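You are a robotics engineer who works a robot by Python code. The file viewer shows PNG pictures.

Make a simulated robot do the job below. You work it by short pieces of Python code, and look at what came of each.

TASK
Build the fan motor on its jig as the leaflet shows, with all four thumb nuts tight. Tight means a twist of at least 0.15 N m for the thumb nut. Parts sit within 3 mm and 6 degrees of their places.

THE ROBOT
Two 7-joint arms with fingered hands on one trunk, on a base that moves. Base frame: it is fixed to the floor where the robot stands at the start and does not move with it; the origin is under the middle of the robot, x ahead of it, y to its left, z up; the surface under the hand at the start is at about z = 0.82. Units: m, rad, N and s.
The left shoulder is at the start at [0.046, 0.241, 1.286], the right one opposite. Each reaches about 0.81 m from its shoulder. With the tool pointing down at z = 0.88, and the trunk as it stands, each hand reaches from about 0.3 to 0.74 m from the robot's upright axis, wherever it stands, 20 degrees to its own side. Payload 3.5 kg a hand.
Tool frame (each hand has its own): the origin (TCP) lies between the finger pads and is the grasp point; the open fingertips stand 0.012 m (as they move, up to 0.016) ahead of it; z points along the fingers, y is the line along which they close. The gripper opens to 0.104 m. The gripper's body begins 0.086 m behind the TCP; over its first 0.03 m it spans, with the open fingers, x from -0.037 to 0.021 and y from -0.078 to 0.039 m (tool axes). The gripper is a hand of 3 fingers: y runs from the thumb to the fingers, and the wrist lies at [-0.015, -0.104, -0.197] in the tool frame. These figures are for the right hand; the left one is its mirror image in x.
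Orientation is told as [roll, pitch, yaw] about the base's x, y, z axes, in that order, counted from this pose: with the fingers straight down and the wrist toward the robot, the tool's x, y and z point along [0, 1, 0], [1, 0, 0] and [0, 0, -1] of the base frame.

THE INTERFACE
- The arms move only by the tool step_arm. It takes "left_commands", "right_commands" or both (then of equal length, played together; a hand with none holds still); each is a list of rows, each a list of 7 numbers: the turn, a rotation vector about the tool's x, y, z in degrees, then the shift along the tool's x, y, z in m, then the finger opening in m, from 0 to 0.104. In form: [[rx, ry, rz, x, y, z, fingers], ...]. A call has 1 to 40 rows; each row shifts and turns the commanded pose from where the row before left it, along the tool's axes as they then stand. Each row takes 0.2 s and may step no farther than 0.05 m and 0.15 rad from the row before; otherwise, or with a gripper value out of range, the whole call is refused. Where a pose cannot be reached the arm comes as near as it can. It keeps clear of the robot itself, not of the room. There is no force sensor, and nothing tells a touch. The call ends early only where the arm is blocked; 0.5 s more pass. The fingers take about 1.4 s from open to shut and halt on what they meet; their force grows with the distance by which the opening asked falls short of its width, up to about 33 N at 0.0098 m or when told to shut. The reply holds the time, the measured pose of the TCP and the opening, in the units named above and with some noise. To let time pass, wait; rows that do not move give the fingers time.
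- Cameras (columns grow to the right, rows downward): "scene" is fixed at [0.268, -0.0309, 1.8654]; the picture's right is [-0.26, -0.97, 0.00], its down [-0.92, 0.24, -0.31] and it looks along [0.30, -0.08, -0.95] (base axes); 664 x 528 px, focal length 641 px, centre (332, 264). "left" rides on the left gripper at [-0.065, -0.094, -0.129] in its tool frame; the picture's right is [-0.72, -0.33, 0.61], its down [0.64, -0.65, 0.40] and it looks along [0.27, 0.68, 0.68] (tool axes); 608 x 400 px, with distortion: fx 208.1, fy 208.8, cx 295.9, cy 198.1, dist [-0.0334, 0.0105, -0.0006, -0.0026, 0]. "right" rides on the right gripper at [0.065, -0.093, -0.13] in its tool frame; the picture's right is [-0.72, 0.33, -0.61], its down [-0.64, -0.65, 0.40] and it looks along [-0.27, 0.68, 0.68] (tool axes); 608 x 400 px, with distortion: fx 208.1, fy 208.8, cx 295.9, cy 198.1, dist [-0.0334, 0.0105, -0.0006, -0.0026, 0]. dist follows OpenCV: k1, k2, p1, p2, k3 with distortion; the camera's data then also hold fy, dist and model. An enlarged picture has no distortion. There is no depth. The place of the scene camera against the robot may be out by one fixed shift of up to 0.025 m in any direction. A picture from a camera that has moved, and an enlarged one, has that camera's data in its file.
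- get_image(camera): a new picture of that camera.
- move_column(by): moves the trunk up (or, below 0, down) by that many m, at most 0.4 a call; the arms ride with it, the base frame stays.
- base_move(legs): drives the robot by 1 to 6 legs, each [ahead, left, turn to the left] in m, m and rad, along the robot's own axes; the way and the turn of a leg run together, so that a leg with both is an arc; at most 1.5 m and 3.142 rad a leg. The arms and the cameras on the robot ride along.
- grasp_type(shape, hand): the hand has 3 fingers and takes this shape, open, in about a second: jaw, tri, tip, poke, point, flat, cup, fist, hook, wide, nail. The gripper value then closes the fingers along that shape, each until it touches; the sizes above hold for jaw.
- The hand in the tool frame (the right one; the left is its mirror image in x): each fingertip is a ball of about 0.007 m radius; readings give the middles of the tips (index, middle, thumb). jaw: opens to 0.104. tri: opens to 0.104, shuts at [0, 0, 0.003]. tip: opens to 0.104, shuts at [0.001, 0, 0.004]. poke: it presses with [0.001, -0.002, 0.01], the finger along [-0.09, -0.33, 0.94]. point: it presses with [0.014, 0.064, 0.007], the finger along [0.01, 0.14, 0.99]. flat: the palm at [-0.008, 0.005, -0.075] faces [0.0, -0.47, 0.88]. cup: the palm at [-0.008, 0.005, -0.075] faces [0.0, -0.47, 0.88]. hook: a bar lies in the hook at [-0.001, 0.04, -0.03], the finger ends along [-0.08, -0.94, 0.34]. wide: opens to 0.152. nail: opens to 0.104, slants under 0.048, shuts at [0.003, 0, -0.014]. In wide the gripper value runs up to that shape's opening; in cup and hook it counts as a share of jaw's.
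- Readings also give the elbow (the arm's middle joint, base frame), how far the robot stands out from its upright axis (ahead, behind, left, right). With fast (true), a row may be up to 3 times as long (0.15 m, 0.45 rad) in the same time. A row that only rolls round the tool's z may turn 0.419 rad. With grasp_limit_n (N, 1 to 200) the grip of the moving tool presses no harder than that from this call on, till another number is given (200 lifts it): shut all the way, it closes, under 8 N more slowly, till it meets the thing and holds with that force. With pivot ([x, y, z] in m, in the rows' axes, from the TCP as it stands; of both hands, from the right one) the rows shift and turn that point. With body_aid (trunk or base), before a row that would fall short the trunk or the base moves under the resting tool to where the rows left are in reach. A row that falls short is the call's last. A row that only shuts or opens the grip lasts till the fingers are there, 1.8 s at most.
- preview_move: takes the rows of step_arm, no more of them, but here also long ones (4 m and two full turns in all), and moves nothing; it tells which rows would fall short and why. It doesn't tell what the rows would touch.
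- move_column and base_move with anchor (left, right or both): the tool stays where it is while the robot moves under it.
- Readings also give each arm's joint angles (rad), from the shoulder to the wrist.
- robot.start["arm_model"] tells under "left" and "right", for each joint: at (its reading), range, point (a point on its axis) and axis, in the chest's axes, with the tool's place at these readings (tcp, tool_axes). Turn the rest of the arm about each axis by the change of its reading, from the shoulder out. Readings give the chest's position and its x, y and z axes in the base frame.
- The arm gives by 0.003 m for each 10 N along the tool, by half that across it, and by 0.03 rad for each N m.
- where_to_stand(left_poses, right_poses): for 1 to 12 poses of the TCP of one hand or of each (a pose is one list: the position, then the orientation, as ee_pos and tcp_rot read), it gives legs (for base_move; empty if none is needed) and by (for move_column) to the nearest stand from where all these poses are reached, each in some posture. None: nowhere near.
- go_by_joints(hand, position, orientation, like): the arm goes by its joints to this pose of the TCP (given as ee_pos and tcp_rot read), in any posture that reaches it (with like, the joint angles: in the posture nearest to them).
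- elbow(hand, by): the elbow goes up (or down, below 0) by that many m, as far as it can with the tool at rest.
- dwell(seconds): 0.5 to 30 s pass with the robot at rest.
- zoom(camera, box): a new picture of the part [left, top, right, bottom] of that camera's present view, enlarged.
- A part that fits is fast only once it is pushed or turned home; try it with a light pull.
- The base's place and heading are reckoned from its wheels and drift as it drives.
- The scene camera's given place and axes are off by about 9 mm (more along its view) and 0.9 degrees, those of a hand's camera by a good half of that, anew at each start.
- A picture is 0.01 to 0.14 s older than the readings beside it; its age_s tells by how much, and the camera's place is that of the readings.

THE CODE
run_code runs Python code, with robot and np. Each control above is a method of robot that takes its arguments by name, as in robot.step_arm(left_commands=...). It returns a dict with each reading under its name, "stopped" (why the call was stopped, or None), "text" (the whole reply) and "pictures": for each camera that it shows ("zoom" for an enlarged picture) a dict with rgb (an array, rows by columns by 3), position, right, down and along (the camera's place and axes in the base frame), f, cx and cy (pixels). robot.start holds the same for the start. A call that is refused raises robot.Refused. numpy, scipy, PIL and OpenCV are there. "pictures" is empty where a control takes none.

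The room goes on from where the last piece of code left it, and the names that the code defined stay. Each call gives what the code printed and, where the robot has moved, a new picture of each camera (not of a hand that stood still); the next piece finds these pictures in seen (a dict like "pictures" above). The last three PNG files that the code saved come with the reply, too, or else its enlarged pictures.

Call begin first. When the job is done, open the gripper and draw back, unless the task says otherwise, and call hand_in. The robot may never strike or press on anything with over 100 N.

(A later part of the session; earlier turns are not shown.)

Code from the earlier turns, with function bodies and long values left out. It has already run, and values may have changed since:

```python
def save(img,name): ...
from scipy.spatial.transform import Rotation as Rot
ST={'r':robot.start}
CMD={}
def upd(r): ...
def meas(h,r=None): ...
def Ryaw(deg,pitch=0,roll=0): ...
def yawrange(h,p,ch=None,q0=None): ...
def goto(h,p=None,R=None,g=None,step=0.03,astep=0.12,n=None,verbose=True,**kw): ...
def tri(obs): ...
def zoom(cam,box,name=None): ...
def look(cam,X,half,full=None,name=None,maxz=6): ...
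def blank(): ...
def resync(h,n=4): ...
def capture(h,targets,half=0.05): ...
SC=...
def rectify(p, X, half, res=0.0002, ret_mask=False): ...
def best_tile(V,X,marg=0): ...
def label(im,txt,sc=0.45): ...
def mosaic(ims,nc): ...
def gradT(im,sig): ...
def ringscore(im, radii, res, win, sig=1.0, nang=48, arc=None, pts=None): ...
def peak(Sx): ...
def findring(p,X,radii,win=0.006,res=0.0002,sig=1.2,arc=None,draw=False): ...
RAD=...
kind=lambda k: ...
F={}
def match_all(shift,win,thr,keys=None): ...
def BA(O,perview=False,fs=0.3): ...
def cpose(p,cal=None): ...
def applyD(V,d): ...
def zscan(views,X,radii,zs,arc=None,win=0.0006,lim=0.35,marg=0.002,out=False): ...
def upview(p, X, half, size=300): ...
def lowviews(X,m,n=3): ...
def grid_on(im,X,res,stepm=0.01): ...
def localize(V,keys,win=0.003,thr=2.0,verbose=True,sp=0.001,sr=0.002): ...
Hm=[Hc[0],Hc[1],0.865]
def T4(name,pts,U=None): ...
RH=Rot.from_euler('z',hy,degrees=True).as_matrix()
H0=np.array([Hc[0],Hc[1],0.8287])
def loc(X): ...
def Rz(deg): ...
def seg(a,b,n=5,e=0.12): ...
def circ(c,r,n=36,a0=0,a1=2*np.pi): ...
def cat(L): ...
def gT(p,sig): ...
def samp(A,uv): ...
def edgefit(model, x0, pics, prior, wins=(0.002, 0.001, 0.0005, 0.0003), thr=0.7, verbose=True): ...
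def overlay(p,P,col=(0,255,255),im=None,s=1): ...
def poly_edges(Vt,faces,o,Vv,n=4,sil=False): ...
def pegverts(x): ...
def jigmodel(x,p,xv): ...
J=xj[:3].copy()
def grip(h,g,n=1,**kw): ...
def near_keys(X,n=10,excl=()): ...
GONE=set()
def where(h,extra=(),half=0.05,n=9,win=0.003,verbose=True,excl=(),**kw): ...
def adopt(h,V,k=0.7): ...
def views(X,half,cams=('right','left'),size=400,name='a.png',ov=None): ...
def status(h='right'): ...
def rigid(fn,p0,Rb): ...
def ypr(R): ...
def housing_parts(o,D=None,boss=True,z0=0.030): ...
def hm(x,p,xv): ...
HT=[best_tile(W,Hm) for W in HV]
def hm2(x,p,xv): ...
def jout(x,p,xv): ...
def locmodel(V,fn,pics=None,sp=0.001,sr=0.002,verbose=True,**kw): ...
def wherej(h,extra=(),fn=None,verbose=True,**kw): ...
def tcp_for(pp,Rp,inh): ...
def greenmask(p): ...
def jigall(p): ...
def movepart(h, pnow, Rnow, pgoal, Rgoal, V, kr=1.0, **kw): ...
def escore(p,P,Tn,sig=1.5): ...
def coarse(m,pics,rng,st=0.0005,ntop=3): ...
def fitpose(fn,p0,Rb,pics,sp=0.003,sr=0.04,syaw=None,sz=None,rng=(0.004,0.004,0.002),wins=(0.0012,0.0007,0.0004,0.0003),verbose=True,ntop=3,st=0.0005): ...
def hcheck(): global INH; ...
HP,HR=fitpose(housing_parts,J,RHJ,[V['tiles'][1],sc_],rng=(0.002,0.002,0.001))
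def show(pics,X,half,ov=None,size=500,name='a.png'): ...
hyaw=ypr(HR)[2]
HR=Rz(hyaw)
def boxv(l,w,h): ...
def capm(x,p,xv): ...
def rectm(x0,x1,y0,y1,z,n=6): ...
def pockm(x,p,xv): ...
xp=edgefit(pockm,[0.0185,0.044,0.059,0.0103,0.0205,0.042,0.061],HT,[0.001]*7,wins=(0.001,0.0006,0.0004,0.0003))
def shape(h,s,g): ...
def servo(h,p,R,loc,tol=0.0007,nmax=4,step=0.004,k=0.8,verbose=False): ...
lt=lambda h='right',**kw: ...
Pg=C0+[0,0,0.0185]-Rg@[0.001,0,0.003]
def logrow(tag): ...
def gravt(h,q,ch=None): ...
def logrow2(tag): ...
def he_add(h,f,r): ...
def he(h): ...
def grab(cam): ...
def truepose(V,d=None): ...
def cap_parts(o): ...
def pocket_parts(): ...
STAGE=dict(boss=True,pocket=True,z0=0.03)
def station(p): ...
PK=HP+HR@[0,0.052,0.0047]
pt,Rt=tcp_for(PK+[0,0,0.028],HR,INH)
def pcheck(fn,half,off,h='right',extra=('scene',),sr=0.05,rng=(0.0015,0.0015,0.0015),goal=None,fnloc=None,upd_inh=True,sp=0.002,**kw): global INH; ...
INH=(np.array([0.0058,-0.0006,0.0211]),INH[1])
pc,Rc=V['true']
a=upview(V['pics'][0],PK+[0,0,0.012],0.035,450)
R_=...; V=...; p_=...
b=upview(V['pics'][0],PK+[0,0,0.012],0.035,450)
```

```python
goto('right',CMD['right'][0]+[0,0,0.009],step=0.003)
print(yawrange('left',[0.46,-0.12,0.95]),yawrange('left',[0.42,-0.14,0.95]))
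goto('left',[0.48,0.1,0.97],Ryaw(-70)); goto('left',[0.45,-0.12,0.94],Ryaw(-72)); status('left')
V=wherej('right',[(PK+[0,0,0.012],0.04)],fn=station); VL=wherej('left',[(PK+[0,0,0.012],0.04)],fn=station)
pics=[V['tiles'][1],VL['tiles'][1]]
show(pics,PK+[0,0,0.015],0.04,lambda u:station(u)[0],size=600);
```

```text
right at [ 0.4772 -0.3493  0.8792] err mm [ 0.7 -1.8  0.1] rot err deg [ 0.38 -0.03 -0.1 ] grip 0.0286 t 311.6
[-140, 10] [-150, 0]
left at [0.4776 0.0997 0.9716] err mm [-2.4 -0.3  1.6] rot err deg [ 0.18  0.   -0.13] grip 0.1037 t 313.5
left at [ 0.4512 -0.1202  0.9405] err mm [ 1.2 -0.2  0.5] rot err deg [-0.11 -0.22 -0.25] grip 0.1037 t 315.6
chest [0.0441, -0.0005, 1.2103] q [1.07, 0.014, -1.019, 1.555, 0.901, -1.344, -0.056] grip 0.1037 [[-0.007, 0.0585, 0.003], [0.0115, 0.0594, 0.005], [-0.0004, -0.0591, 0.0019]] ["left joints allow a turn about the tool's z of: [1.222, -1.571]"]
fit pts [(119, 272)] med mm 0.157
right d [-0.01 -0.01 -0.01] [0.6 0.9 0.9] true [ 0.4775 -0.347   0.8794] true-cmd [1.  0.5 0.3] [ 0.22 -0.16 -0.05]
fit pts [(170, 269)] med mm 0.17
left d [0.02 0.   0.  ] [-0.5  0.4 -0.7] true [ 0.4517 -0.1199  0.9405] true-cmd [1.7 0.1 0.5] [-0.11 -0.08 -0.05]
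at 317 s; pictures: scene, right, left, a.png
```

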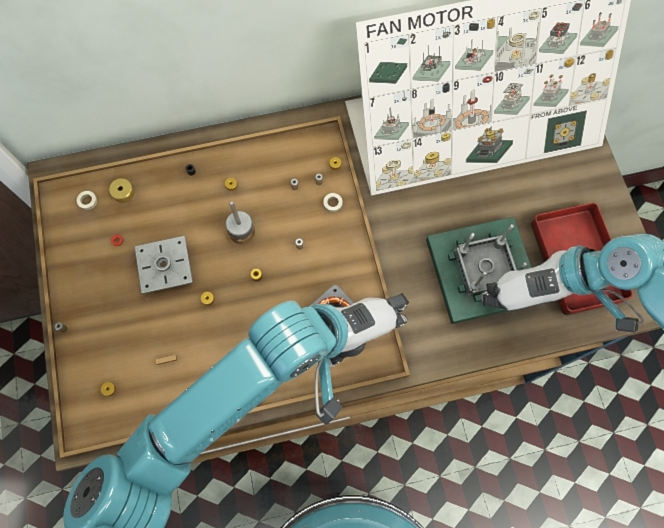

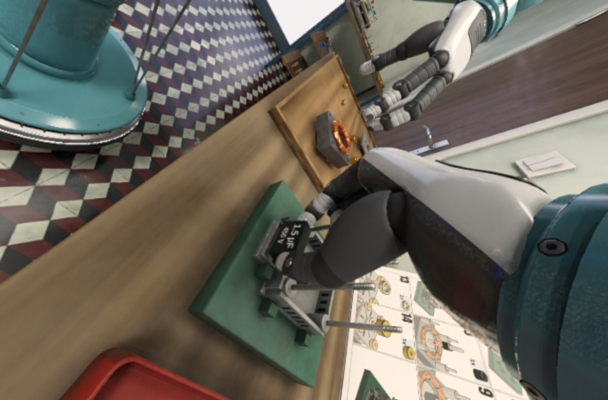

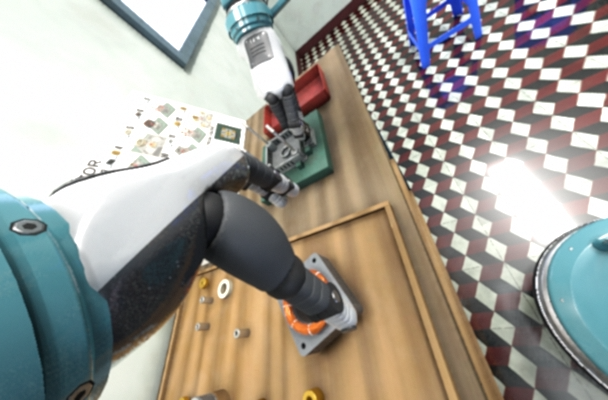

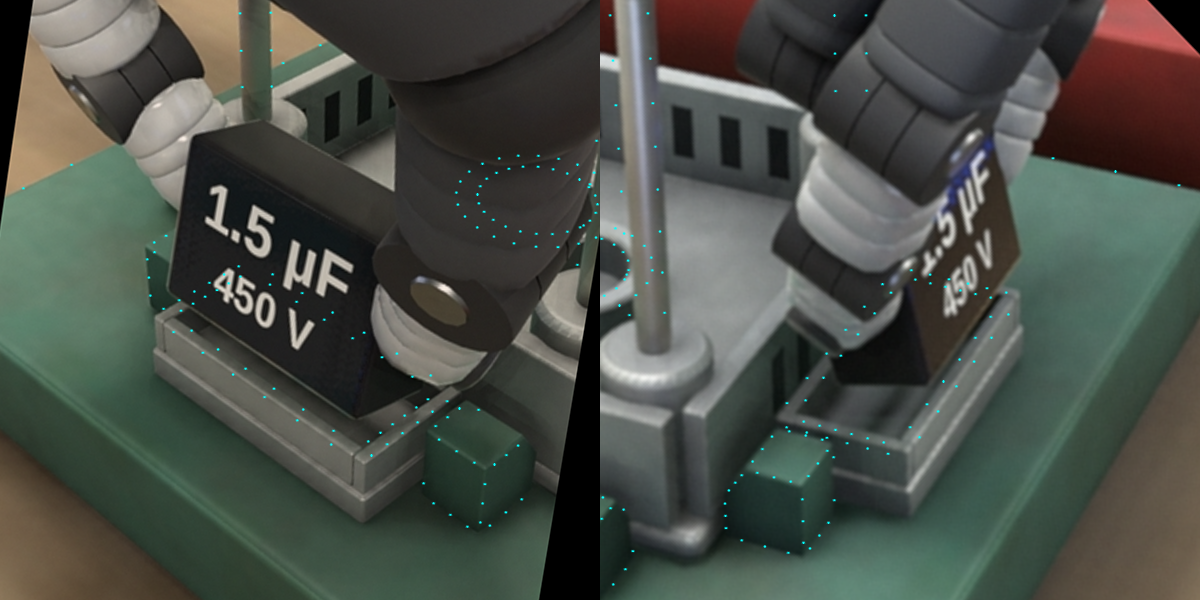

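```python
def caps_of(h):
    r=ST['r']; p,R=meas(h); i,m,t=[np.array(a) for a in r[h+'_fingertips']]; sx=1 if h=='right' else -1; C=[]
    def chain(pts,rs):
        for a,b,q in zip(pts[:-1],pts[1:],rs): C.append((p+R@np.array(a),p+R@np.array(b),q))
    for f,x0 in ((i,0.008*sx),(m,-0.011*sx)):
        if f[2]>-0.03:
            k=np.clip((0.05-f[1])/0.04,0,1.1)
            chain([f,[f[0],f[1]+0.009*k,-0.013],[f[0],f[1]+0.016*k+0.002,-0.033],[x0,0.035,-0.080]],[0.008,0.009,0.010])
        else: chain([f,[f[0],0.0,-0.033],[f[0],0.028,-0.035],[x0,0.035,-0.080]],[0.008,0.009,0.010])
    k=np.clip((0.05+t[1])/0.04,0,1.1)
    chain([t,[t[0],t[1]-0.011*k,-0.016],[0,-0.036+0.012*(k-1),-0.050],[0,-0.03,-0.09]],[0.008,0.0105,0.017])
    chain([[0,0.025,-0.09],[-0.005*sx,-0.08,-0.16]],[0.028])
    return C
_zoom=zoom
def zoom(cam,box,name=None):
    z=_zoom(cam,box,name); z['caps']=caps_of('right')+caps_of('left'); return z
_upview=upview
def upview(p,X,half,size=300):
    u=_upview(p,X,half,size); u['caps']=p.get('caps',[]); return u
def vis_caps(p,P):
    o=cpose(p)[0]; ok=np.ones(len(P),bool); D_=P-o; L=np.linalg.norm(D_,axis=1); D_=D_/L[:,None]
    for a,b,r in p.get('caps',[]):
        for s in np.linspace(0,1,max(2,int(np.linalg.norm(b-a)/r*2)+1)):
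            c=a+s*(b-a)-o; t=D_@c; ok&=~((t>0)&(t<L-0.002)&(c@c-t*t<r*r))
    return ok
def vis_boxes(o,P,boxes):
    ok=np.ones(len(P),bool); D_=o-P; D_=D_/np.linalg.norm(D_,axis=1,keepdims=True); Q=P+0.0012*D_
    for lo,hi in boxes:
        t1=(np.array(lo)-Q)/(D_+1e-12); t2=(np.array(hi)-Q)/(D_+1e-12); tn=np.minimum(t1,t2).max(1); tf=np.maximum(t1,t2).min(1); ok&=~((tf>tn+0.0005)&(tf>0))
    return ok
WB=[([-0.039,0.037,0],[0.039,0.0395,0.0235]),([-0.039,-0.0395,0],[0.039,-0.037,0.0235]),([0.037,-0.039,0],[0.0395,0.039,0.0235]),([-0.0395,-0.039,0],[-0.037,0.039,0.0235])]
def walls(x,o):
    wo,wi,wz=x[:3]; L=[]
    for k in range(4):
        R=Rz(90*k)
        for w in (wo,wi): L.append(seg(R@[w,-0.024,wz],R@[w,0.024,wz],7,0))
    return L+rectm(-x[3],x[3],x[4],x[5],x[6])+rectm(-x[7],x[7],x[8],x[9],x[6])
def wm(x,p,xv):
    o=RH.T@(cpose(p)[0]-H0); P,Tn=cat(walls(x,o)); ok=vis_boxes(o,cat(walls(xv,o))[0],WB); return P[ok]@RH.T+H0,Tn[ok]@RH.T
xw=edgefit(wm,[0.0398,0.037,0.024,0.0185,0.0445,0.0596,0.011,0.0205,0.0425,0.0616],HT+[best_tile(SC,Hm)],[0.001]*10,wins=(0.001,0.0006,0.0004,0.0003)); print(xw*1000)
save(mosaic([overlay(u,wm(xw,u,xw)[0]) for u in [upview(t,H0+RH@[0,0.04,0.012],0.032,400) for t in HT+[best_tile(SC,Hm)]]],3),'a.png')
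```

```text
fit pts [(57, 88), (57, 77), (75, 97), (73, 97), (60, 104)] med mm 0.135
[40.1928 36.6941 22.4535 18.469  44.5841 59.5726 10.3575 20.4697 42.6471 61.5021]
at 317 s; pictures: a.png
```

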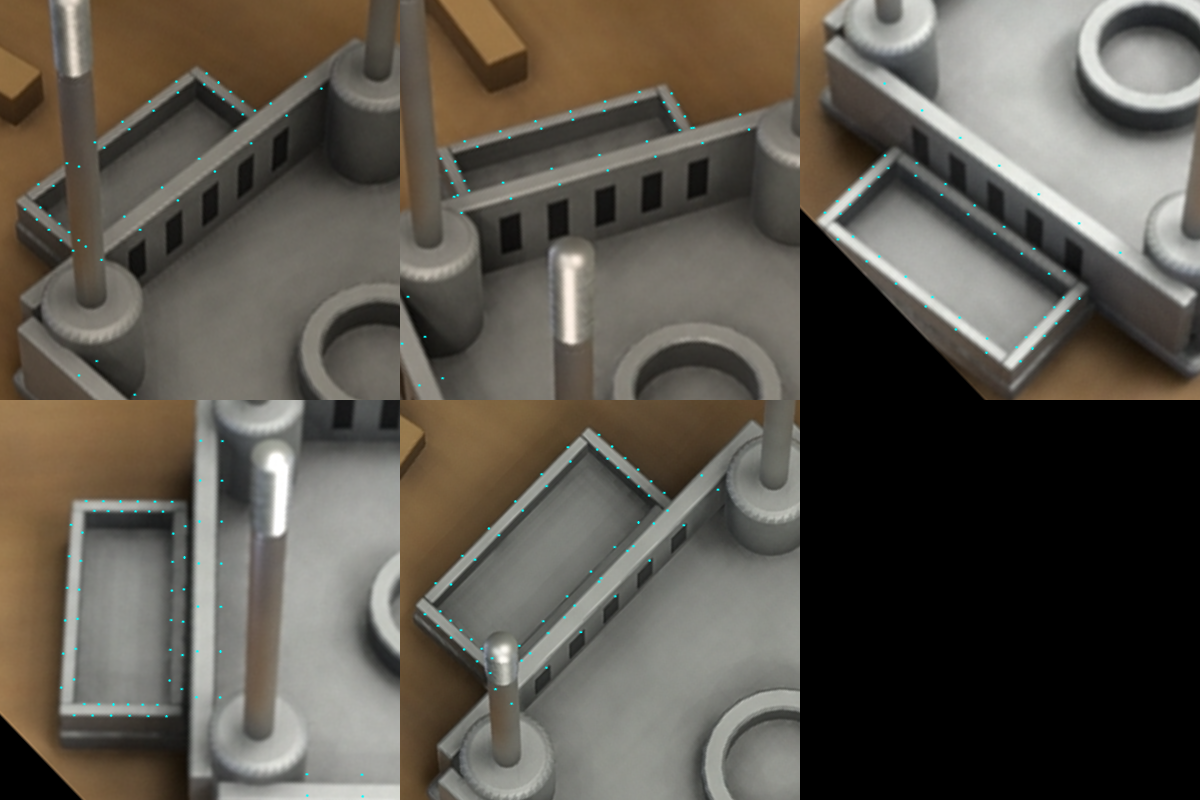

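```python
WB=[(a,[b[0],b[1],0.0222]) for a,b in WB]
STAGE.update(walls=True,boxes=list(WB),more=None)
def house_local(o):
    L=housing_parts(o,boss=STAGE['boss'],z0=STAGE['z0'])
    w=walls(xw,o)
    if STAGE['walls']: L+=w[:8]
    if STAGE['pocket']: L+=w[8:]
    if STAGE['more']: L+=STAGE['more'](o)
    P,Tn=cat(L); ok=vis_boxes(o,P,STAGE['boxes']); return P[ok],Tn[ok]
def house_pts(p):
    P,Tn=house_local(HR.T@(cpose(p)[0]-HP)); ok=vis_caps(p,P@HR.T+HP); return P[ok],Tn[ok]
def station(p):
    P,Tn=house_pts(p); return cat([jigall(p),(P@HR.T+HP,Tn@HR.T)])
def locate(hands,extra=(),sh=0.0007,verbose=True,scene=True,wins=(0.002,0.001,0.0005,0.0003),ctr=0.03,half=0.085):
    global HP,HR,hyaw
    upd(robot.dwell(seconds=0.5)); Vs={}; pics=[]; own=[]
    for h in hands:
        f=grab(h); V=dict(cam=h,full=f,r=ST['r'],tiles=[look(h,J+[0,0,ctr],half,f)]+[look(h,X,hf,f) for X,hf in extra]); Vs[h]=V
        pics.append(V['tiles'][0]); own.append(hands.index(h))
    if scene:
        f=grab('scene'); Vs['scene']=dict(cam='scene',full=f,tiles=[look('scene',J+[0,0,ctr],0.07,f)]+[look('scene',X,hf,f) for X,hf in extra]); pics.append(Vs['scene']['tiles'][0]); own.append(-1)
    cache={id(p):(jigall(p),house_pts(p),k) for p,k in zip(pics,own)}; tcs=[meas(h)[0] for h in hands]
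    def m(x,p,xv):
        (Pj,Tj),(Ph,Th),k=cache[id(p)]; R=Rz(hyaw+np.degrees(x[2])); P=np.vstack([Pj,Ph@R.T+HP+[x[0],x[1],0]]); Tn=np.vstack([Tj,Th@R.T])
        if k<0: return P,Tn
        d=x[3+6*k:9+6*k]; dR=Rot.from_rotvec(d[:3]).as_matrix(); return (P-tcs[k]-d[3:])@dR+tcs[k],Tn@dR
    x=edgefit(m,np.zeros(3+6*len(hands)),pics,[sh,sh,sh/0.04]+([0.001]*3+[0.001]*3)*len(hands),thr=0.5,verbose=False,wins=wins)
    HP=HP+[x[0],x[1],0]; hyaw+=np.degrees(x[2]); HR=Rz(hyaw); s=''
    for k,h in enumerate(hands):
        V=Vs[h]; applyD(V,x[3+6*k:9+6*k]); V['true']=truepose(V); pt,Rt=V['true']
        V['err']=(pt-CMD[h][0],Rot.from_matrix(Rt@CMD[h][1].T).as_rotvec()); s+=' %s true-cmd %s'%(h,(V['err'][0]*1000).round(1))
    if verbose: print('  housing',((HP-J)[:2]*1000).round(2),round(hyaw,2),edgefit.q,s)
    return Vs
def rigid(fn,p0,Rb):
    cache={}
    def m(x,p,xv):
        key=(id(p),tuple(xv))
        if key not in cache:
            o=cpose(p)[0]; Rv=Rot.from_rotvec(xv[3:6]).as_matrix()@Rb; P,Tn=cat(fn(Rv.T@(o-p0-xv[:3]))); W=P@Rv.T+p0+xv[:3]
            ok=vis_caps(p,W)&vis_boxes(HR.T@(o-HP),(W-HP)@HR,STAGE['boxes'])
            if ok.sum()<3: ok[:3]=True
            cache[key]=(P[ok],Tn[ok],p)
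        P,Tn,_=cache[key]
        R=Rot.from_rotvec(x[3:6]).as_matrix()@Rb; return P@R.T+p0+x[:3],Tn@R.T
    return m
Vs=locate(['right','left'],[(PK+[0,0,0.012],0.04)]); Vs=locate(['right','left'],[(PK+[0,0,0.012],0.04)])
PK=HP+HR@[0,0.0521,0.005]
pics=[Vs[h]['tiles'][1] for h in ('right','left')]
p_,R_=fitpose(cap_parts,PK+[0,0,0.009],Rot.from_euler('y',15,degrees=True).as_matrix()@HR,pics,sr=0.15,rng=(0.003,0.002,0.003)); print((p_-PK)*1000,ypr(R_))
show(pics,PK+[0,0,0.015],0.04,lambda u:np.vstack([fitpose.ov(u),station(u)[0]]),size=600);
```

```text
housing [-0.51 -0.56] 88.21 [(116, 167), (185, 236), (296, 374)]  right true-cmd [ 1.5  0.4 -0.2] left true-cmd [1.5 0.4 0.5]
  housing [-0.51 -0.56] 88.22 [(116, 168), (179, 236), (295, 374)]  right true-cmd [ 1.5  0.3 -0.2] left true-cmd [1.5 0.4 0.6]
score 2.52 [(32, 41), (20, 23)]
[-3.4255 -2.0968 11.3585] [14.17  0.31 90.18]
at 318 s; pictures: scene, a.png
```

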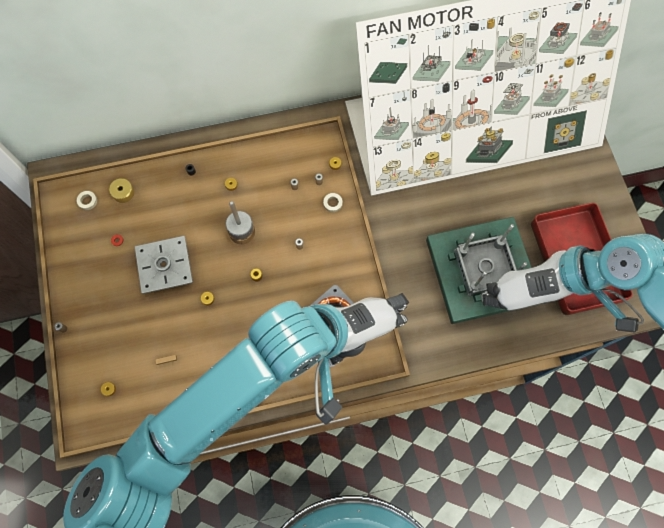

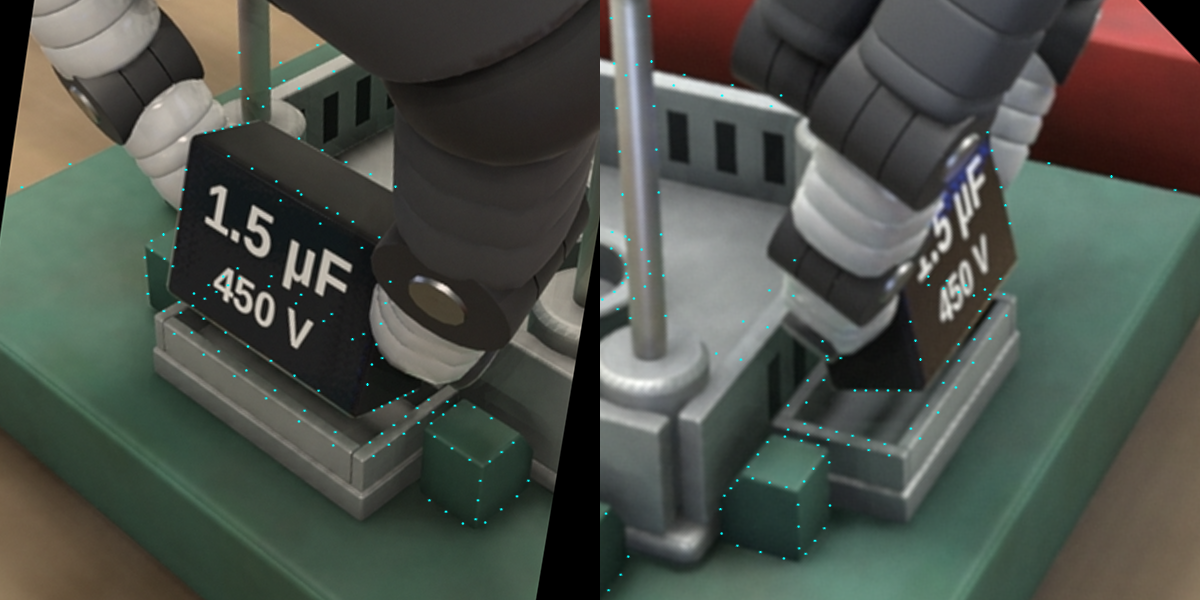

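```python
def setinh(V,p_,R_):
    global INH
    pc,Rc=V['true']; INH=(Rc.T@(p_-pc),Rc.T@R_)
def pcheck(fn,half,off,goalf,hands=('right','left'),scene=False,sr=0.04,rng=(0.0015,0.0015,0.0015),sp=0.002,vloc=False,axial=False,sh=0.0005,**kw):
    h=hands[0]; c=CMD[h][0]+CMD[h][1]@(INH[0]+INH[1]@np.array(off))
    Vs=locate(list(hands),[(c,half)],verbose=vloc,sh=sh,**LOCKW); V=Vs[h]; pc,Rc=V['true']; pics=[Vs[k]['tiles'][1] for k in list(hands)+(['scene'] if scene else [])]
    old=INH[0]; p_,R_=fitpose(fn,pc+Rc@INH[0],Rc@INH[1],pics,sp=sp,sr=sr,rng=rng,verbose=False,syaw=1e-4 if axial else None,**kw); setinh(V,p_,R_)
    g=goalf(); print('  part-goal',((p_-g)*1000).round(2),'tilt',np.degrees(R_[:2,2]).round(1),'' if axial else 'yaw %.1f'%(ypr(R_)[2]-hyaw),'slip',((INH[0]-old)*1000).round(1),'sc %.2f'%fitpose.s,'H',((HP-J)[:2]*1000).round(1),round(hyaw,1),'t-c',(V['err'][0]*1000).round(1))
    V['pics']=pics; V['Vs']=Vs; return V,p_,R_
LOCKW={}
V=Vs['right']; setinh(V,p_,R_)
gcap=lambda: HP+HR@[0,0.0521,0.005]
movepart('right',p_,R_,gcap()+[0,0,0.011],HR,V,astep=0.05)
for i in range(4):
    V,p_,R_=pcheck(cap_parts,0.04,[0,0,0.004],gcap)
    if np.abs(p_-gcap())[:2].max()<0.0004 and i>0: break
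    if i<3: movepart('right',p_,R_,gcap()+[0,0,0.008],HR,V,kr=0.6,verbose=False)
show(V['pics'],PK+[0,0,0.012],0.035,lambda u:np.vstack([fitpose.ov(u),station(u)[0]]),size=500);
```

```text
right at [ 0.4771 -0.3457  0.8782] err mm [ 1.6 -0.3 -0.7] rot err deg [-0.06 -0.28  0.2 ] grip 0.0278 t 319.1
  part-goal [-1.27  0.18 10.46] tilt [1.1 0.8] yaw -1.2 slip [ 1.1 -0.  -0.4] sc 2.25 H [-0.5 -0.6] 88.2 t-c [ 1.3  0.6 -0.5]
  part-goal [0.62 0.28 7.93] tilt [0.1 0.3] yaw -0.7 slip [-0.2  0.2  0.3] sc 2.10 H [-0.5 -0.6] 88.2 t-c [ 1.5  0.6 -0.4]
  part-goal [-0.53  0.44  7.62] tilt [ 0.8 -0.5] yaw -2.0 slip [0.6 0.3 0.2] sc 2.02 H [-0.5 -0.6] 88.2 t-c [ 1.4  0.8 -0.4]
  part-goal [-0.25  0.71  7.69] tilt [ 0.4 -0.6] yaw -1.1 slip [-0.1  0.1  0.2] sc 2.07 H [-0.5 -0.6] 88.2 t-c [ 0.9  1.3 -0.6]
at 323 s; pictures: scene, right, a.png
```

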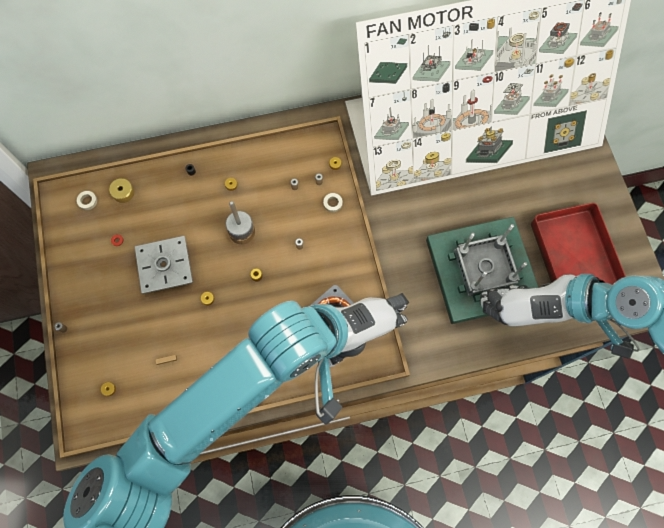

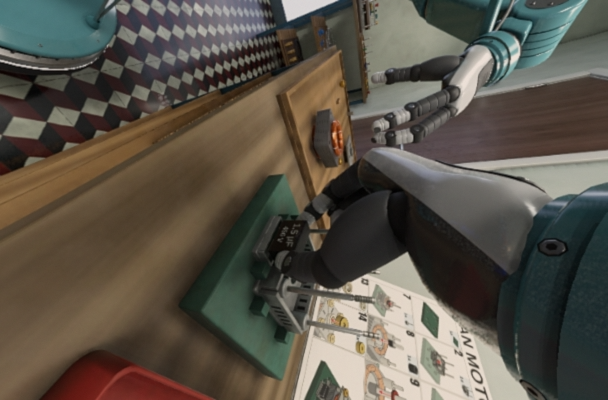

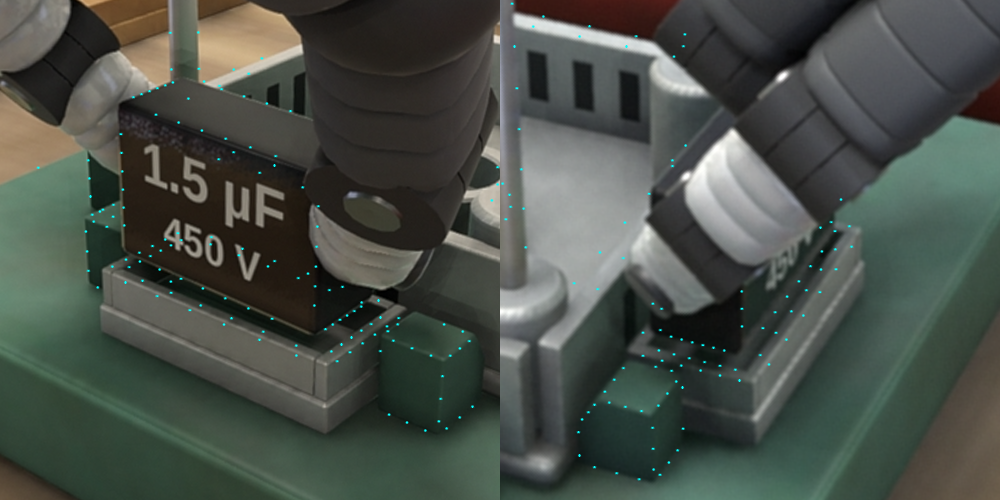

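```python
def nudge(h,V,p_,R_,goal,Rgoal=None,kxy=0.6,kr=0.4,**kw):
    g=np.array(goal,float); g[:2]=p_[:2]+kxy*(g[:2]-p_[:2])
    if Rgoal is None:
        a=np.cross(R_[:,2],[0,0,1.]); Rgoal=Rot.from_rotvec(a).as_matrix()@R_
    return movepart(h,p_,R_,g,Rgoal,V,kr=kr,verbose=False,**kw)
for zt in [0.0072,0.0065,0.0055,0.0045,0.0035]:
    nudge('right',V,p_,R_,gcap()+[0.0001,0,zt],HR,kr=0.5)
    V,p_,R_=pcheck(cap_parts,0.04,[0,0,0.004],gcap,rng=(0.001,0.001,0.001))
    if p_[2]-gcap()[2]>zt+0.0012 or np.abs(R_[:2,2]).max()>0.06: break
show(V['pics'],PK+[0,0,0.012],0.035,None,size=500);
```

```text
part-goal [ 1.04 -0.45  7.34] tilt [-0.5  0.2] yaw 1.3 slip [-0.8 -0.3  0.1] sc 2.03 H [-0.5 -0.6] 88.2 t-c [ 1.3  0.8 -0.8]
  part-goal [ 0.27 -0.41  6.3 ] tilt [-0.7  0.3] yaw 0.9 slip [ 0.   0.1 -0.1] sc 2.24 H [-0.5 -0.5] 88.2 t-c [ 1.1  0.6 -1.1]
  part-goal [ 0.06 -0.21  6.2 ] tilt [-0.4  0.1] yaw 0.4 slip [-0.1  0.1  0.1] sc 2.32 H [-0.5 -0.6] 88.2 t-c [ 0.9  0.4 -0.3]
  part-goal [-1.45 -0.36  4.32] tilt [ 0.2 -0.3] yaw -0.8 slip [ 1.2 -0.3 -0.9] sc 2.43 H [-0.5 -0.6] 88.2 t-c [ 0.8  0.3 -0.7]
  part-goal [-1.21 -1.28  3.71] tilt [0.6 0.2] yaw -1.5 slip [ 0.3 -0.9 -0.8] sc 2.13 H [-0.3 -0.3] 87.9 t-c [ 1.   0.7 -0.9]
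at 328 s; pictures: scene, right, a.png
```

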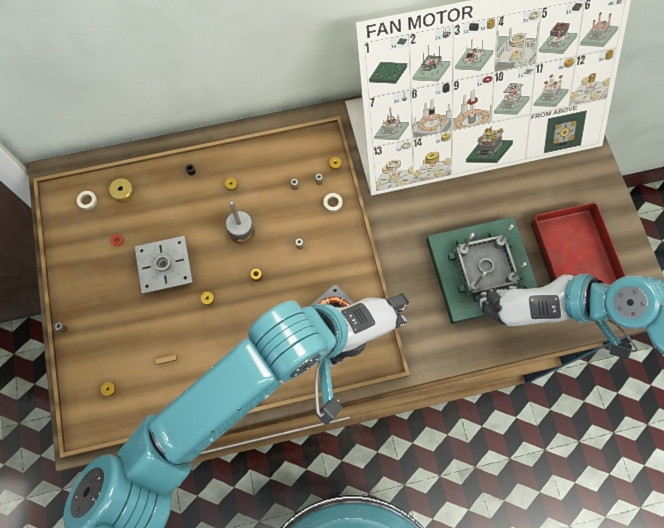

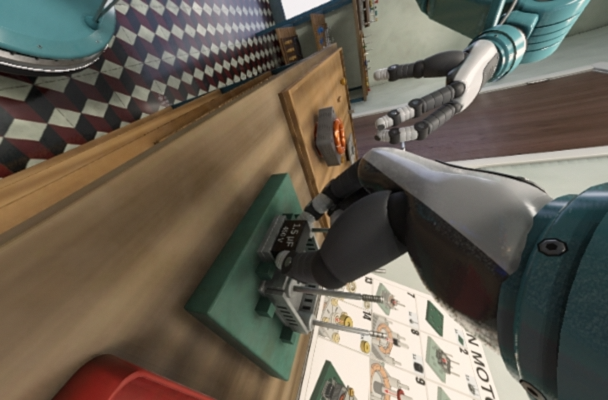

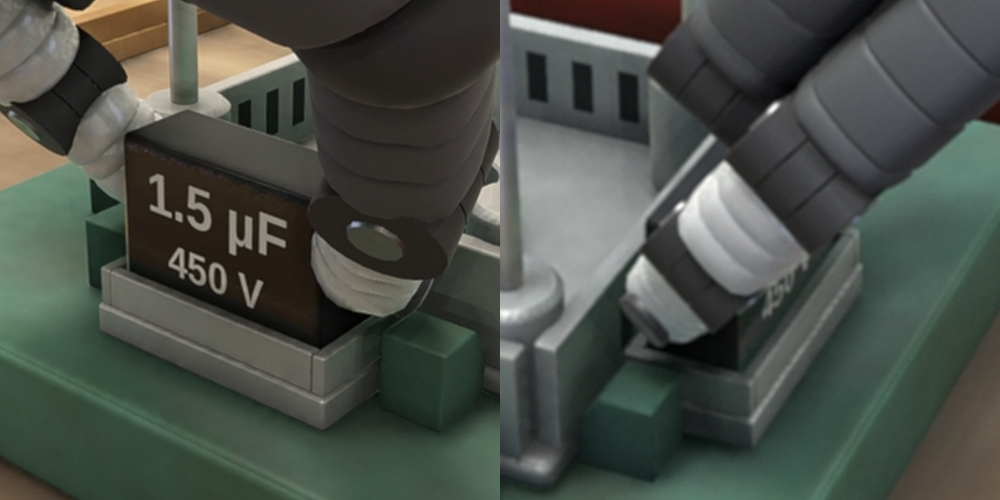

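```python
goto('right',CMD['right'][0]+[0,0,-0.0015],n=2)
grip('right',0.042,3)
goto('right',CMD['right'][0]+[-0.012,0,0.035],step=0.01)
STAGE['boxes']=list(WB)+[([-0.0205,0.0597,0],[0.0205,0.0616,0.0105]),([-0.0205,0.0425,0],[-0.0186,0.0616,0.0105]),([0.0186,0.0425,0],[0.0205,0.0616,0.0105])]
Vs=locate(['right','left'],[(PK+[0,0,0.012],0.035)]); pics=[Vs[h]['tiles'][1] for h in ('right','left')]
p_,R_=fitpose(cap_parts,gcap()+[0,0,0.001],HR,pics,sr=0.05,rng=(0.001,0.001,0.003)); print((p_-gcap())*1000,ypr(R_))
show(pics,PK+[0,0,0.012],0.035,fitpose.ov,size=500);
```

```text
right at [ 0.4775 -0.3463  0.8694] err mm [ 0.6 -0.3 -1.3] rot err deg [ 0.29 -0.21 -0.19] grip 0.028 t 328.2
right at [ 0.4661 -0.3457  0.9052] err mm [ 1.2  0.3 -0.5] rot err deg [ 0.18 -0.21  0.26] grip 0.0418 t 331.2
  housing [-0.33 -0.24] 87.88 [(194, 263), (212, 278), (329, 422)]  right true-cmd [ 0.2  1.4 -0.5] left true-cmd [1.6 0.3 0.5]
score 2.26 [(30, 42), (24, 32)]
[ 0.7266  0.3622 -0.2566] [-0.61  0.89 88.38]
at 332 s; pictures: scene, right, a.png
```

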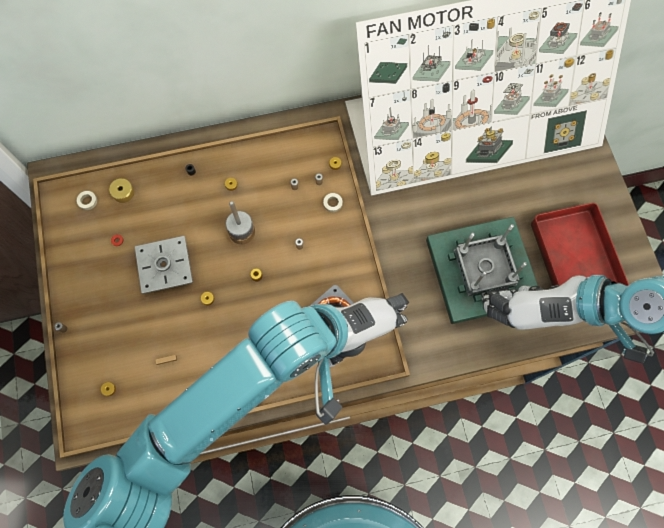

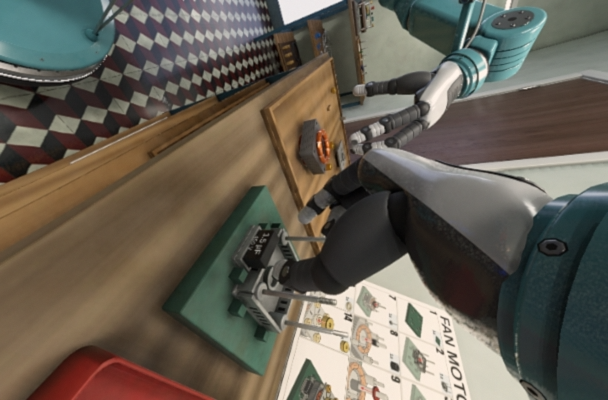

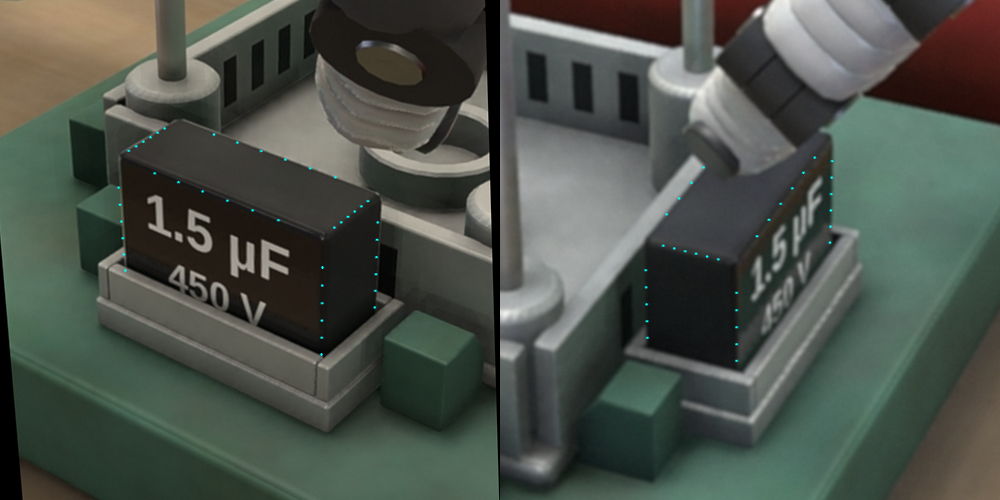

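```python
STAGE['boxes'].append(([-0.0175,0.0455,0],[0.0175,0.0587,0.0285]))
goto('left',[0.48,0.1,0.97],Ryaw(-70),verbose=False); goto('left',[0.52,0.27,0.95],Ryaw(-68),verbose=False)
goto('right',[0.43,-0.34,0.96],verbose=False); goto('right',[0.46,-0.15,0.96],Ryaw(10))
shape('right','tri',0.03)
FL=0.8287
def ringparts(D):
    # D: height, far top radius, near top radius, inner radius, side radius, bottom radius, bottom z
    def fn(o):
        h,rf,rn,ri,rs,rb,zb=D; a=np.arctan2(o[1],o[0]); n=np.array([-np.sin(a),np.cos(a),0]); k=int(np.clip(rs/0.0008,9,16))
        L=[circ([0,0,h],rf,k,a+np.pi-1.45,a+np.pi+1.45),circ([0,0,h],rn,k,a-1.3,a+1.3),circ([0,0,h],ri,16),circ([0,0,zb],rb,k,a-1.35,a+1.35)]
        if h-zb>0.005:
            for s in (-1,1): L.append(seg(s*rs*n+[0,0,zb+0.0005],s*rs*n+[0,0,h-0.001],int(np.clip((h-zb)/0.002,3,8)),0.05))
        return L
    return fn
RD={}; ims=[]
for kd,ks,h,zb in [('bush',['bushA','bushB'],0.0158,0),('felt',['felt1'],0.0083,0),('sp',['sp1','sp2','sp3'],0.0212,0),('sleeve',['sleeve'],0.0152,0),('red',['red'],0.003,0),('nut',['nut1'],0.0125,0.003),('hub',['hub'],0.0188,0)]:
    ts=[];cs={}
    for k in ks:
        for vi,t in lowviews(F[k],RAD[kd][0]+0.006,40):
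            t=dict(t); t.pop('g1.0',None); o=cpose(t)[0]
            if escore(t,*circ(F[k],RAD[kd][0],24)).mean()>1.6 and len([1 for q in ts if cs[id(q)] is F[k]])<7: ts.append(t); cs[id(t)]=F[k]
    if not ts: ts=[dict(best_tile(SC,F[ks[0]]))]; cs[id(ts[0])]=F[ks[0]]
    def m(x,p,xv):
        c=np.array([cs[id(p)][0],cs[id(p)][1],FL]); D=list(x); D0=list(xv)
        P,Tn=cat(ringparts(D)(cpose(p)[0]-c)) if False else (None,None)
        hh,rf,rn,ri,rs,rb,zb_=x; o=cpose(p)[0]-c; a=np.arctan2(o[1],o[0]); n=np.array([-np.sin(a),np.cos(a),0])
        L=[circ([0,0,hh],rf,12,a+np.pi-1.45,a+np.pi+1.45),circ([0,0,hh],rn,12,a-1.3,a+1.3),circ([0,0,hh],ri,16),circ([0,0,zb_],rb,12,a-1.35,a+1.35)]+[seg(s*rs*n+[0,0,zb_+0.0005],s*rs*n+[0,0,hh-0.001],5,0.05) for s in (-1,1)]
        P,Tn=cat(L); return P+c,Tn
    r0,r1=RAD[kd]; x=edgefit(m,[h,r0+0.0002,r0,r1,r0+0.0003,r0+0.0002,zb],ts,[0.0005]*6+[0.002 if zb else 1e-6],wins=(0.001,0.0006,0.0004,0.0003),verbose=False); RD[kd]=x; print(kd,len(ts),(x*1000).round(2))
    u=upview(ts[0],cs[id(ts[0])]-[0,0,h/2],0.022,300); cs[id(u)]=cs[id(ts[0])]; ims.append(overlay(u,m(x,u,x)[0]))
save(mosaic(ims,4),'a.png')
```

```text
right at [ 0.4609 -0.1511  0.9599] err mm [ 0.9 -1.1 -0.1] rot err deg [ 0.46  0.02 -0.03] grip 0.0418 t 339.4
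tri 0.0301 [[0.0096, 0.0211, 0.0042], [-0.009, 0.0218, 0.0036], [0.0006, -0.022, 0.003]]
bush 14 [15.31  8.79  8.93  4.3   8.81  8.77  0.  ]
felt 7 [ 8.46 15.91 16.08  9.54 15.84 15.49  0.  ]
sp 21 [21.38  5.9   6.07  2.68  5.97  5.87  0.  ]
sleeve 7 [15.3   7.16  7.78  4.06  7.23  7.05  0.  ]
red 7 [ 3.22  9.88 10.1   4.09  9.95  9.75  0.  ]
nut 7 [12.69 10.09 10.44  2.56 10.37 10.04  3.97]
hub 1 [18.77 18.99 18.73  4.35 18.97 18.98  0.  ]
at 344 s; pictures: scene, right, left, a.png
```

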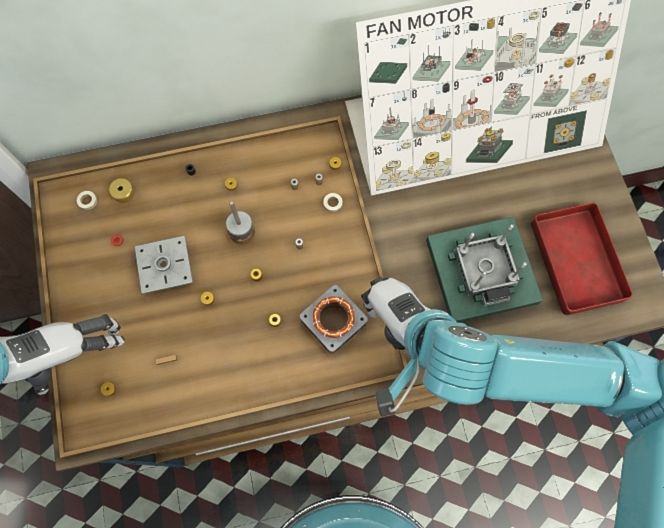

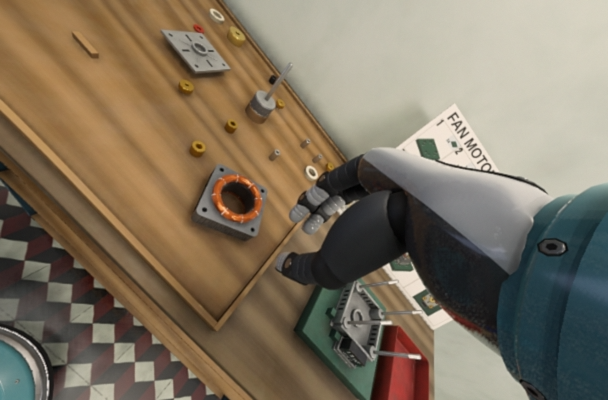

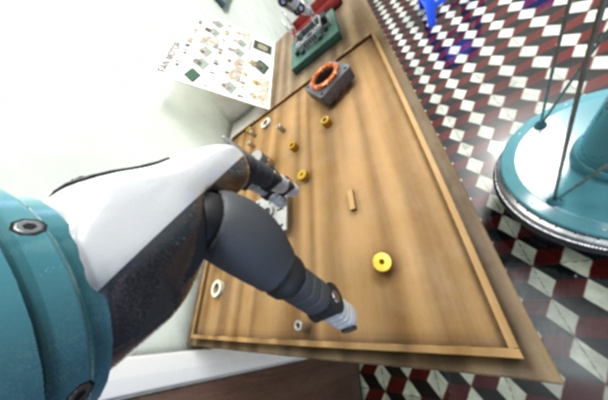

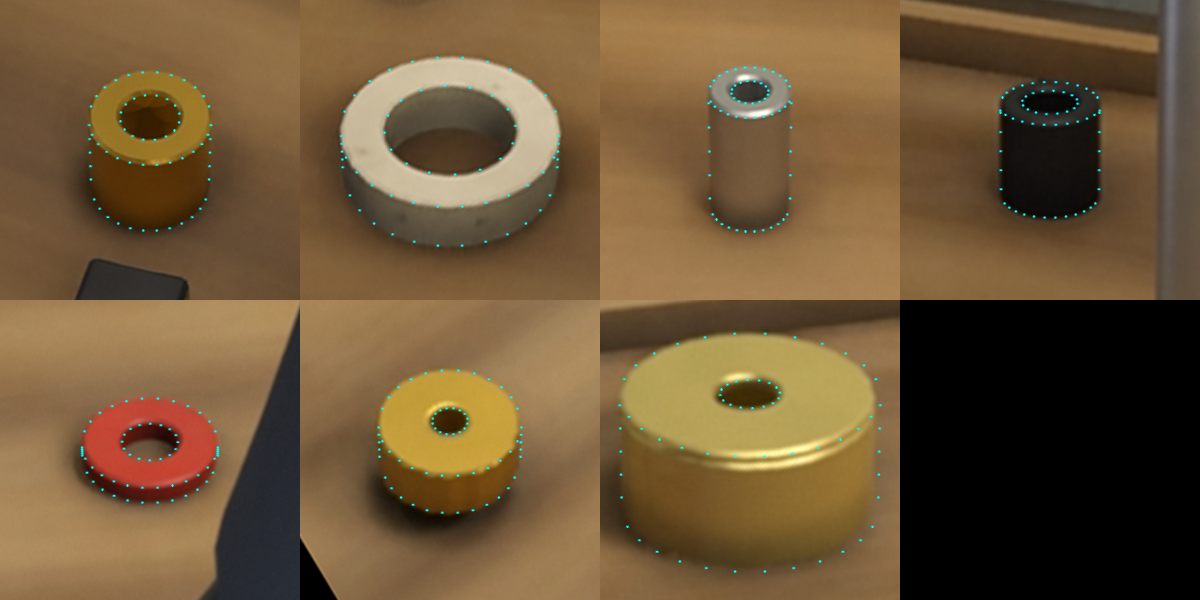

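```python
def pick(k,yaw,zc,force=8,yoff=0.001,xoff=0.0003,hover=0.06,tz=0.0035,second='left',lift=0.02,base=None,h='right',Rg=None,top=None):
    global INH
    kd=kind(k); B=np.array([F[k][0],F[k][1],FL]) if base is None else np.array(base); Rg=Ryaw(yaw) if Rg is None else Rg; fn=ringparts(RD[kd]); hh=RD[kd][0]
    Pg=B+[0,0,zc]-Rg@[xoff,yoff,tz]
    r=goto(h,[Pg[0],Pg[1],max(Pg[2]+hover,top or 0)],Rg,verbose=False)
    if r['bad']: raise Exception('reach')
    up=hh-zc+0.007+0.004
    goto(h,Pg+[0,0,up+0.008],step=0.015,verbose=False)
    V=servo(h,Pg+[0,0,up],Rg,lt(h),tol=0.0008)
    if np.abs(V['true'][0]-Pg-[0,0,up]).max()>0.0015: raise Exception('servo')
    GONE.add(k)
    V=servo(h,Pg,Rg,lt(h),tol=0.0006,nmax=3)
    r=grip(h,0.0,2,grasp_limit_n=force); print('grip',r[h+'_grip_width'],r[h+'_fingertips'])
    goto(h,Pg+[0,0,lift],step=0.005,verbose=False)
    return held(kd,B+[0,0,lift],np.eye(3),second,h)
def held(kd,p0,Rb,second='left',h='right',name='a.png'):
    fn=ringparts(RD[kd]); hh=RD[kd][0]; c=p0+[0,0,hh/2]
    V=where(h,[c],half=0.035,verbose=False); pics=[V['tiles'][0]]
    if second=='scene': pics.append(look('scene',c,0.035))
    elif second: pics.append(where(second,[c],half=0.035,verbose=False)['tiles'][0])
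    p_,R_=fitpose(fn,p0,Rb,pics,sr=0.06,syaw=1e-4,rng=(0.003,0.003,0.0015),sz=0.0015); setinh(V,p_,R_)
    print('held',((p_-p0)*1000).round(1),'tilt',np.degrees(R_[:2,2]).round(1),'in hand',(INH[0]*1000).round(1),'grip',ST['r'][h+'_grip_width'])
    show(pics,c,0.03,fitpose.ov,size=400,name=name); return V,p_,R_
V,p_,R_=pick('bushA',5,0.0108)
```

```text
servo err [-0.6 -0.4  0.5] rot 0.19
  servo err [-1.1  0.1  0. ] rot 0.17
  servo err [-0.1 -0.1  0.1] rot 0.16
grip 0.0104 [[0.0089, 0.0105, 0.0036], [-0.0091, 0.0113, 0.0042], [0.0, -0.014, 0.0018]]
score 2.25 [(37, 45), (38, 46)]
held [ 0.2  1.2 -0.2] tilt [ 0.6 -0.4] in hand [ 0.8  0.4 13.9] grip 0.0101
at 355 s; pictures: scene, right, a.png
```

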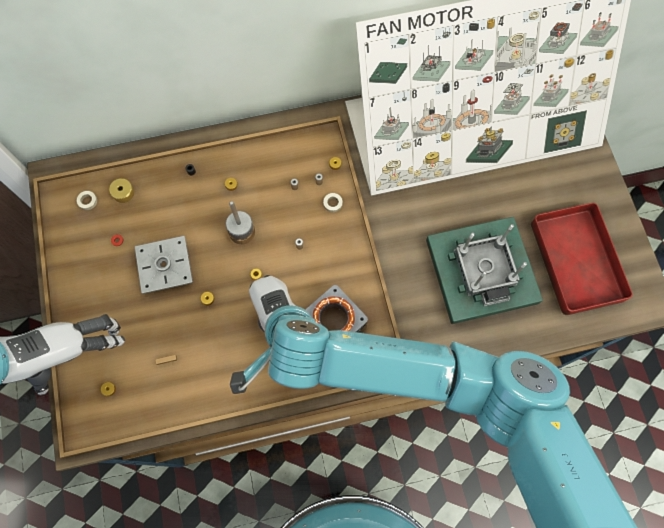

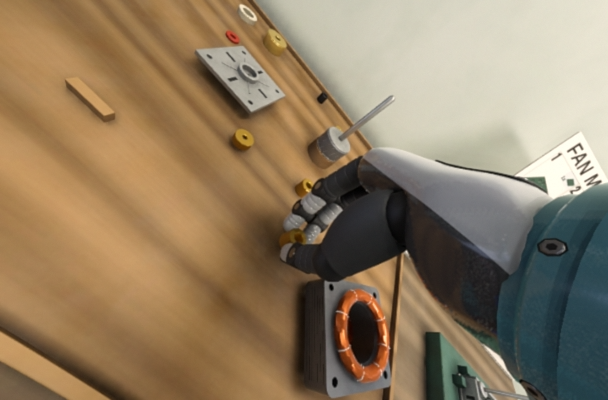

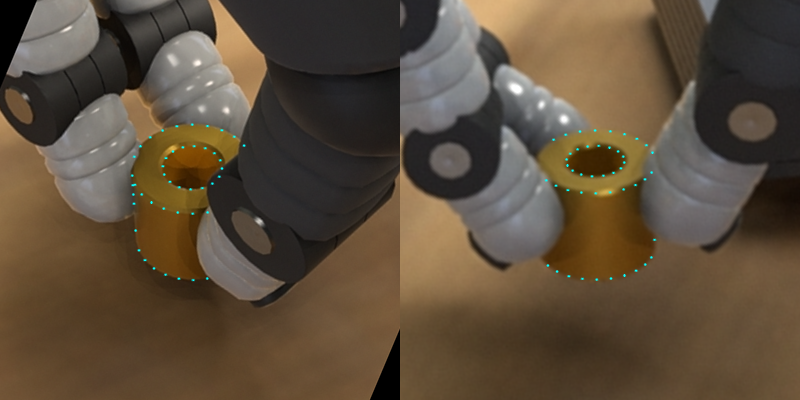

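```python
def tcp_axial(goal,Rt):
    # tool pose near Rt that holds the part upright with its origin at goal
    ax=Rt@INH[1][:,2]; Rt=Rot.from_rotvec(np.cross(ax,[0,0,1.])).as_matrix()@Rt
    return goal-Rt@INH[0],Rt
def left_in(p=(0.46,-0.13,0.94),yaw=-72):
    goto('left',[0.48,0.1,0.97],Ryaw(-70),verbose=False); goto('left',p,Ryaw(yaw),verbose=False)
def left_out():
    goto('left',[0.48,0.1,0.97],Ryaw(-70),verbose=False); goto('left',[0.52,0.27,0.95],Ryaw(-68),verbose=False)
gb=lambda: HP+[0,0,0.005]
goto('right',[CMD['right'][0][0],CMD['right'][0][1],0.975],step=0.02,verbose=False)
pt,Rt=tcp_axial(gb()+[0,0,0.11],Ryaw(hyaw-90)); goto('right',pt,Rt)
left_in()
pt,Rt=tcp_axial(gb()+[0,0,0.05],Ryaw(hyaw-90)); goto('right',pt,Rt,step=0.012)
fn=ringparts(RD['bush'])
V,p_,R_=pcheck(fn,0.035,[0,0,0.004],gb,axial=True)
nudge('right',V,p_,R_,gb()+[0,0,0.02],kxy=0.9,step=0.006)
V,p_,R_=pcheck(fn,0.035,[0,0,0.004],gb,axial=True)
nudge('right',V,p_,R_,gb()+[0,0,0.009],kxy=0.8,step=0.004)
V,p_,R_=pcheck(fn,0.035,[0,0,0.004],gb,axial=True); status()
a=[overlay(u,np.vstack([fitpose.ov(u),station(u)[0]])) for u in [upview(t,gb()+[0,0,0.012],0.03,400) for t in V['pics']]]
b=upview(V['Vs']['left']['tiles'][0],HP+[0,0,0.06],0.06,400)['rgb']; save(np.hstack(a+[b]),'a.png')
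```

```text
right at [ 0.5319 -0.3467  0.9712] err mm [ 1.4  1.1 -2.4] rot err deg [0.28 0.1  0.23] grip 0.0 t 359.6
right at [ 0.5309 -0.3477  0.9115] err mm [ 0.4  0.1 -2.1] rot err deg [0.17 0.04 0.12] grip 0.0 t 364.7
  part-goal [-0.23 -0.87 46.16] tilt [ 0.2 -0.4]  slip [-1.5 -1.8  2.1] sc 0.94 H [-0.3 -0.3] 87.9 t-c [ 1.6  0.5 -1.8]
  part-goal [-1.01  0.6  18.34] tilt [ 0.4 -2.2]  slip [ 0.7 -0.5  2.8] sc 1.16 H [-0.3 -0.3] 87.9 t-c [ 1.1  0.4 -0.6]
  part-goal [-0.59  0.29  6.32] tilt [-1.1  0.6]  slip [-0.4 -0.1  1.6] sc 1.90 H [-0.2 -0.4] 87.9 t-c [ 0.9  1.  -1.8]
chest [0.0446, -0.0008, 1.2082] q [0.78, 1.054, -0.834, 1.827, 0.703, -1.075, 0.754] grip 0.0 [[0.0093, 0.0028, 0.004], [-0.0087, 0.0027, 0.0026], [-0.0003, -0.0038, 0.002]] []
at 368 s; pictures: scene, right, left, a.png
```

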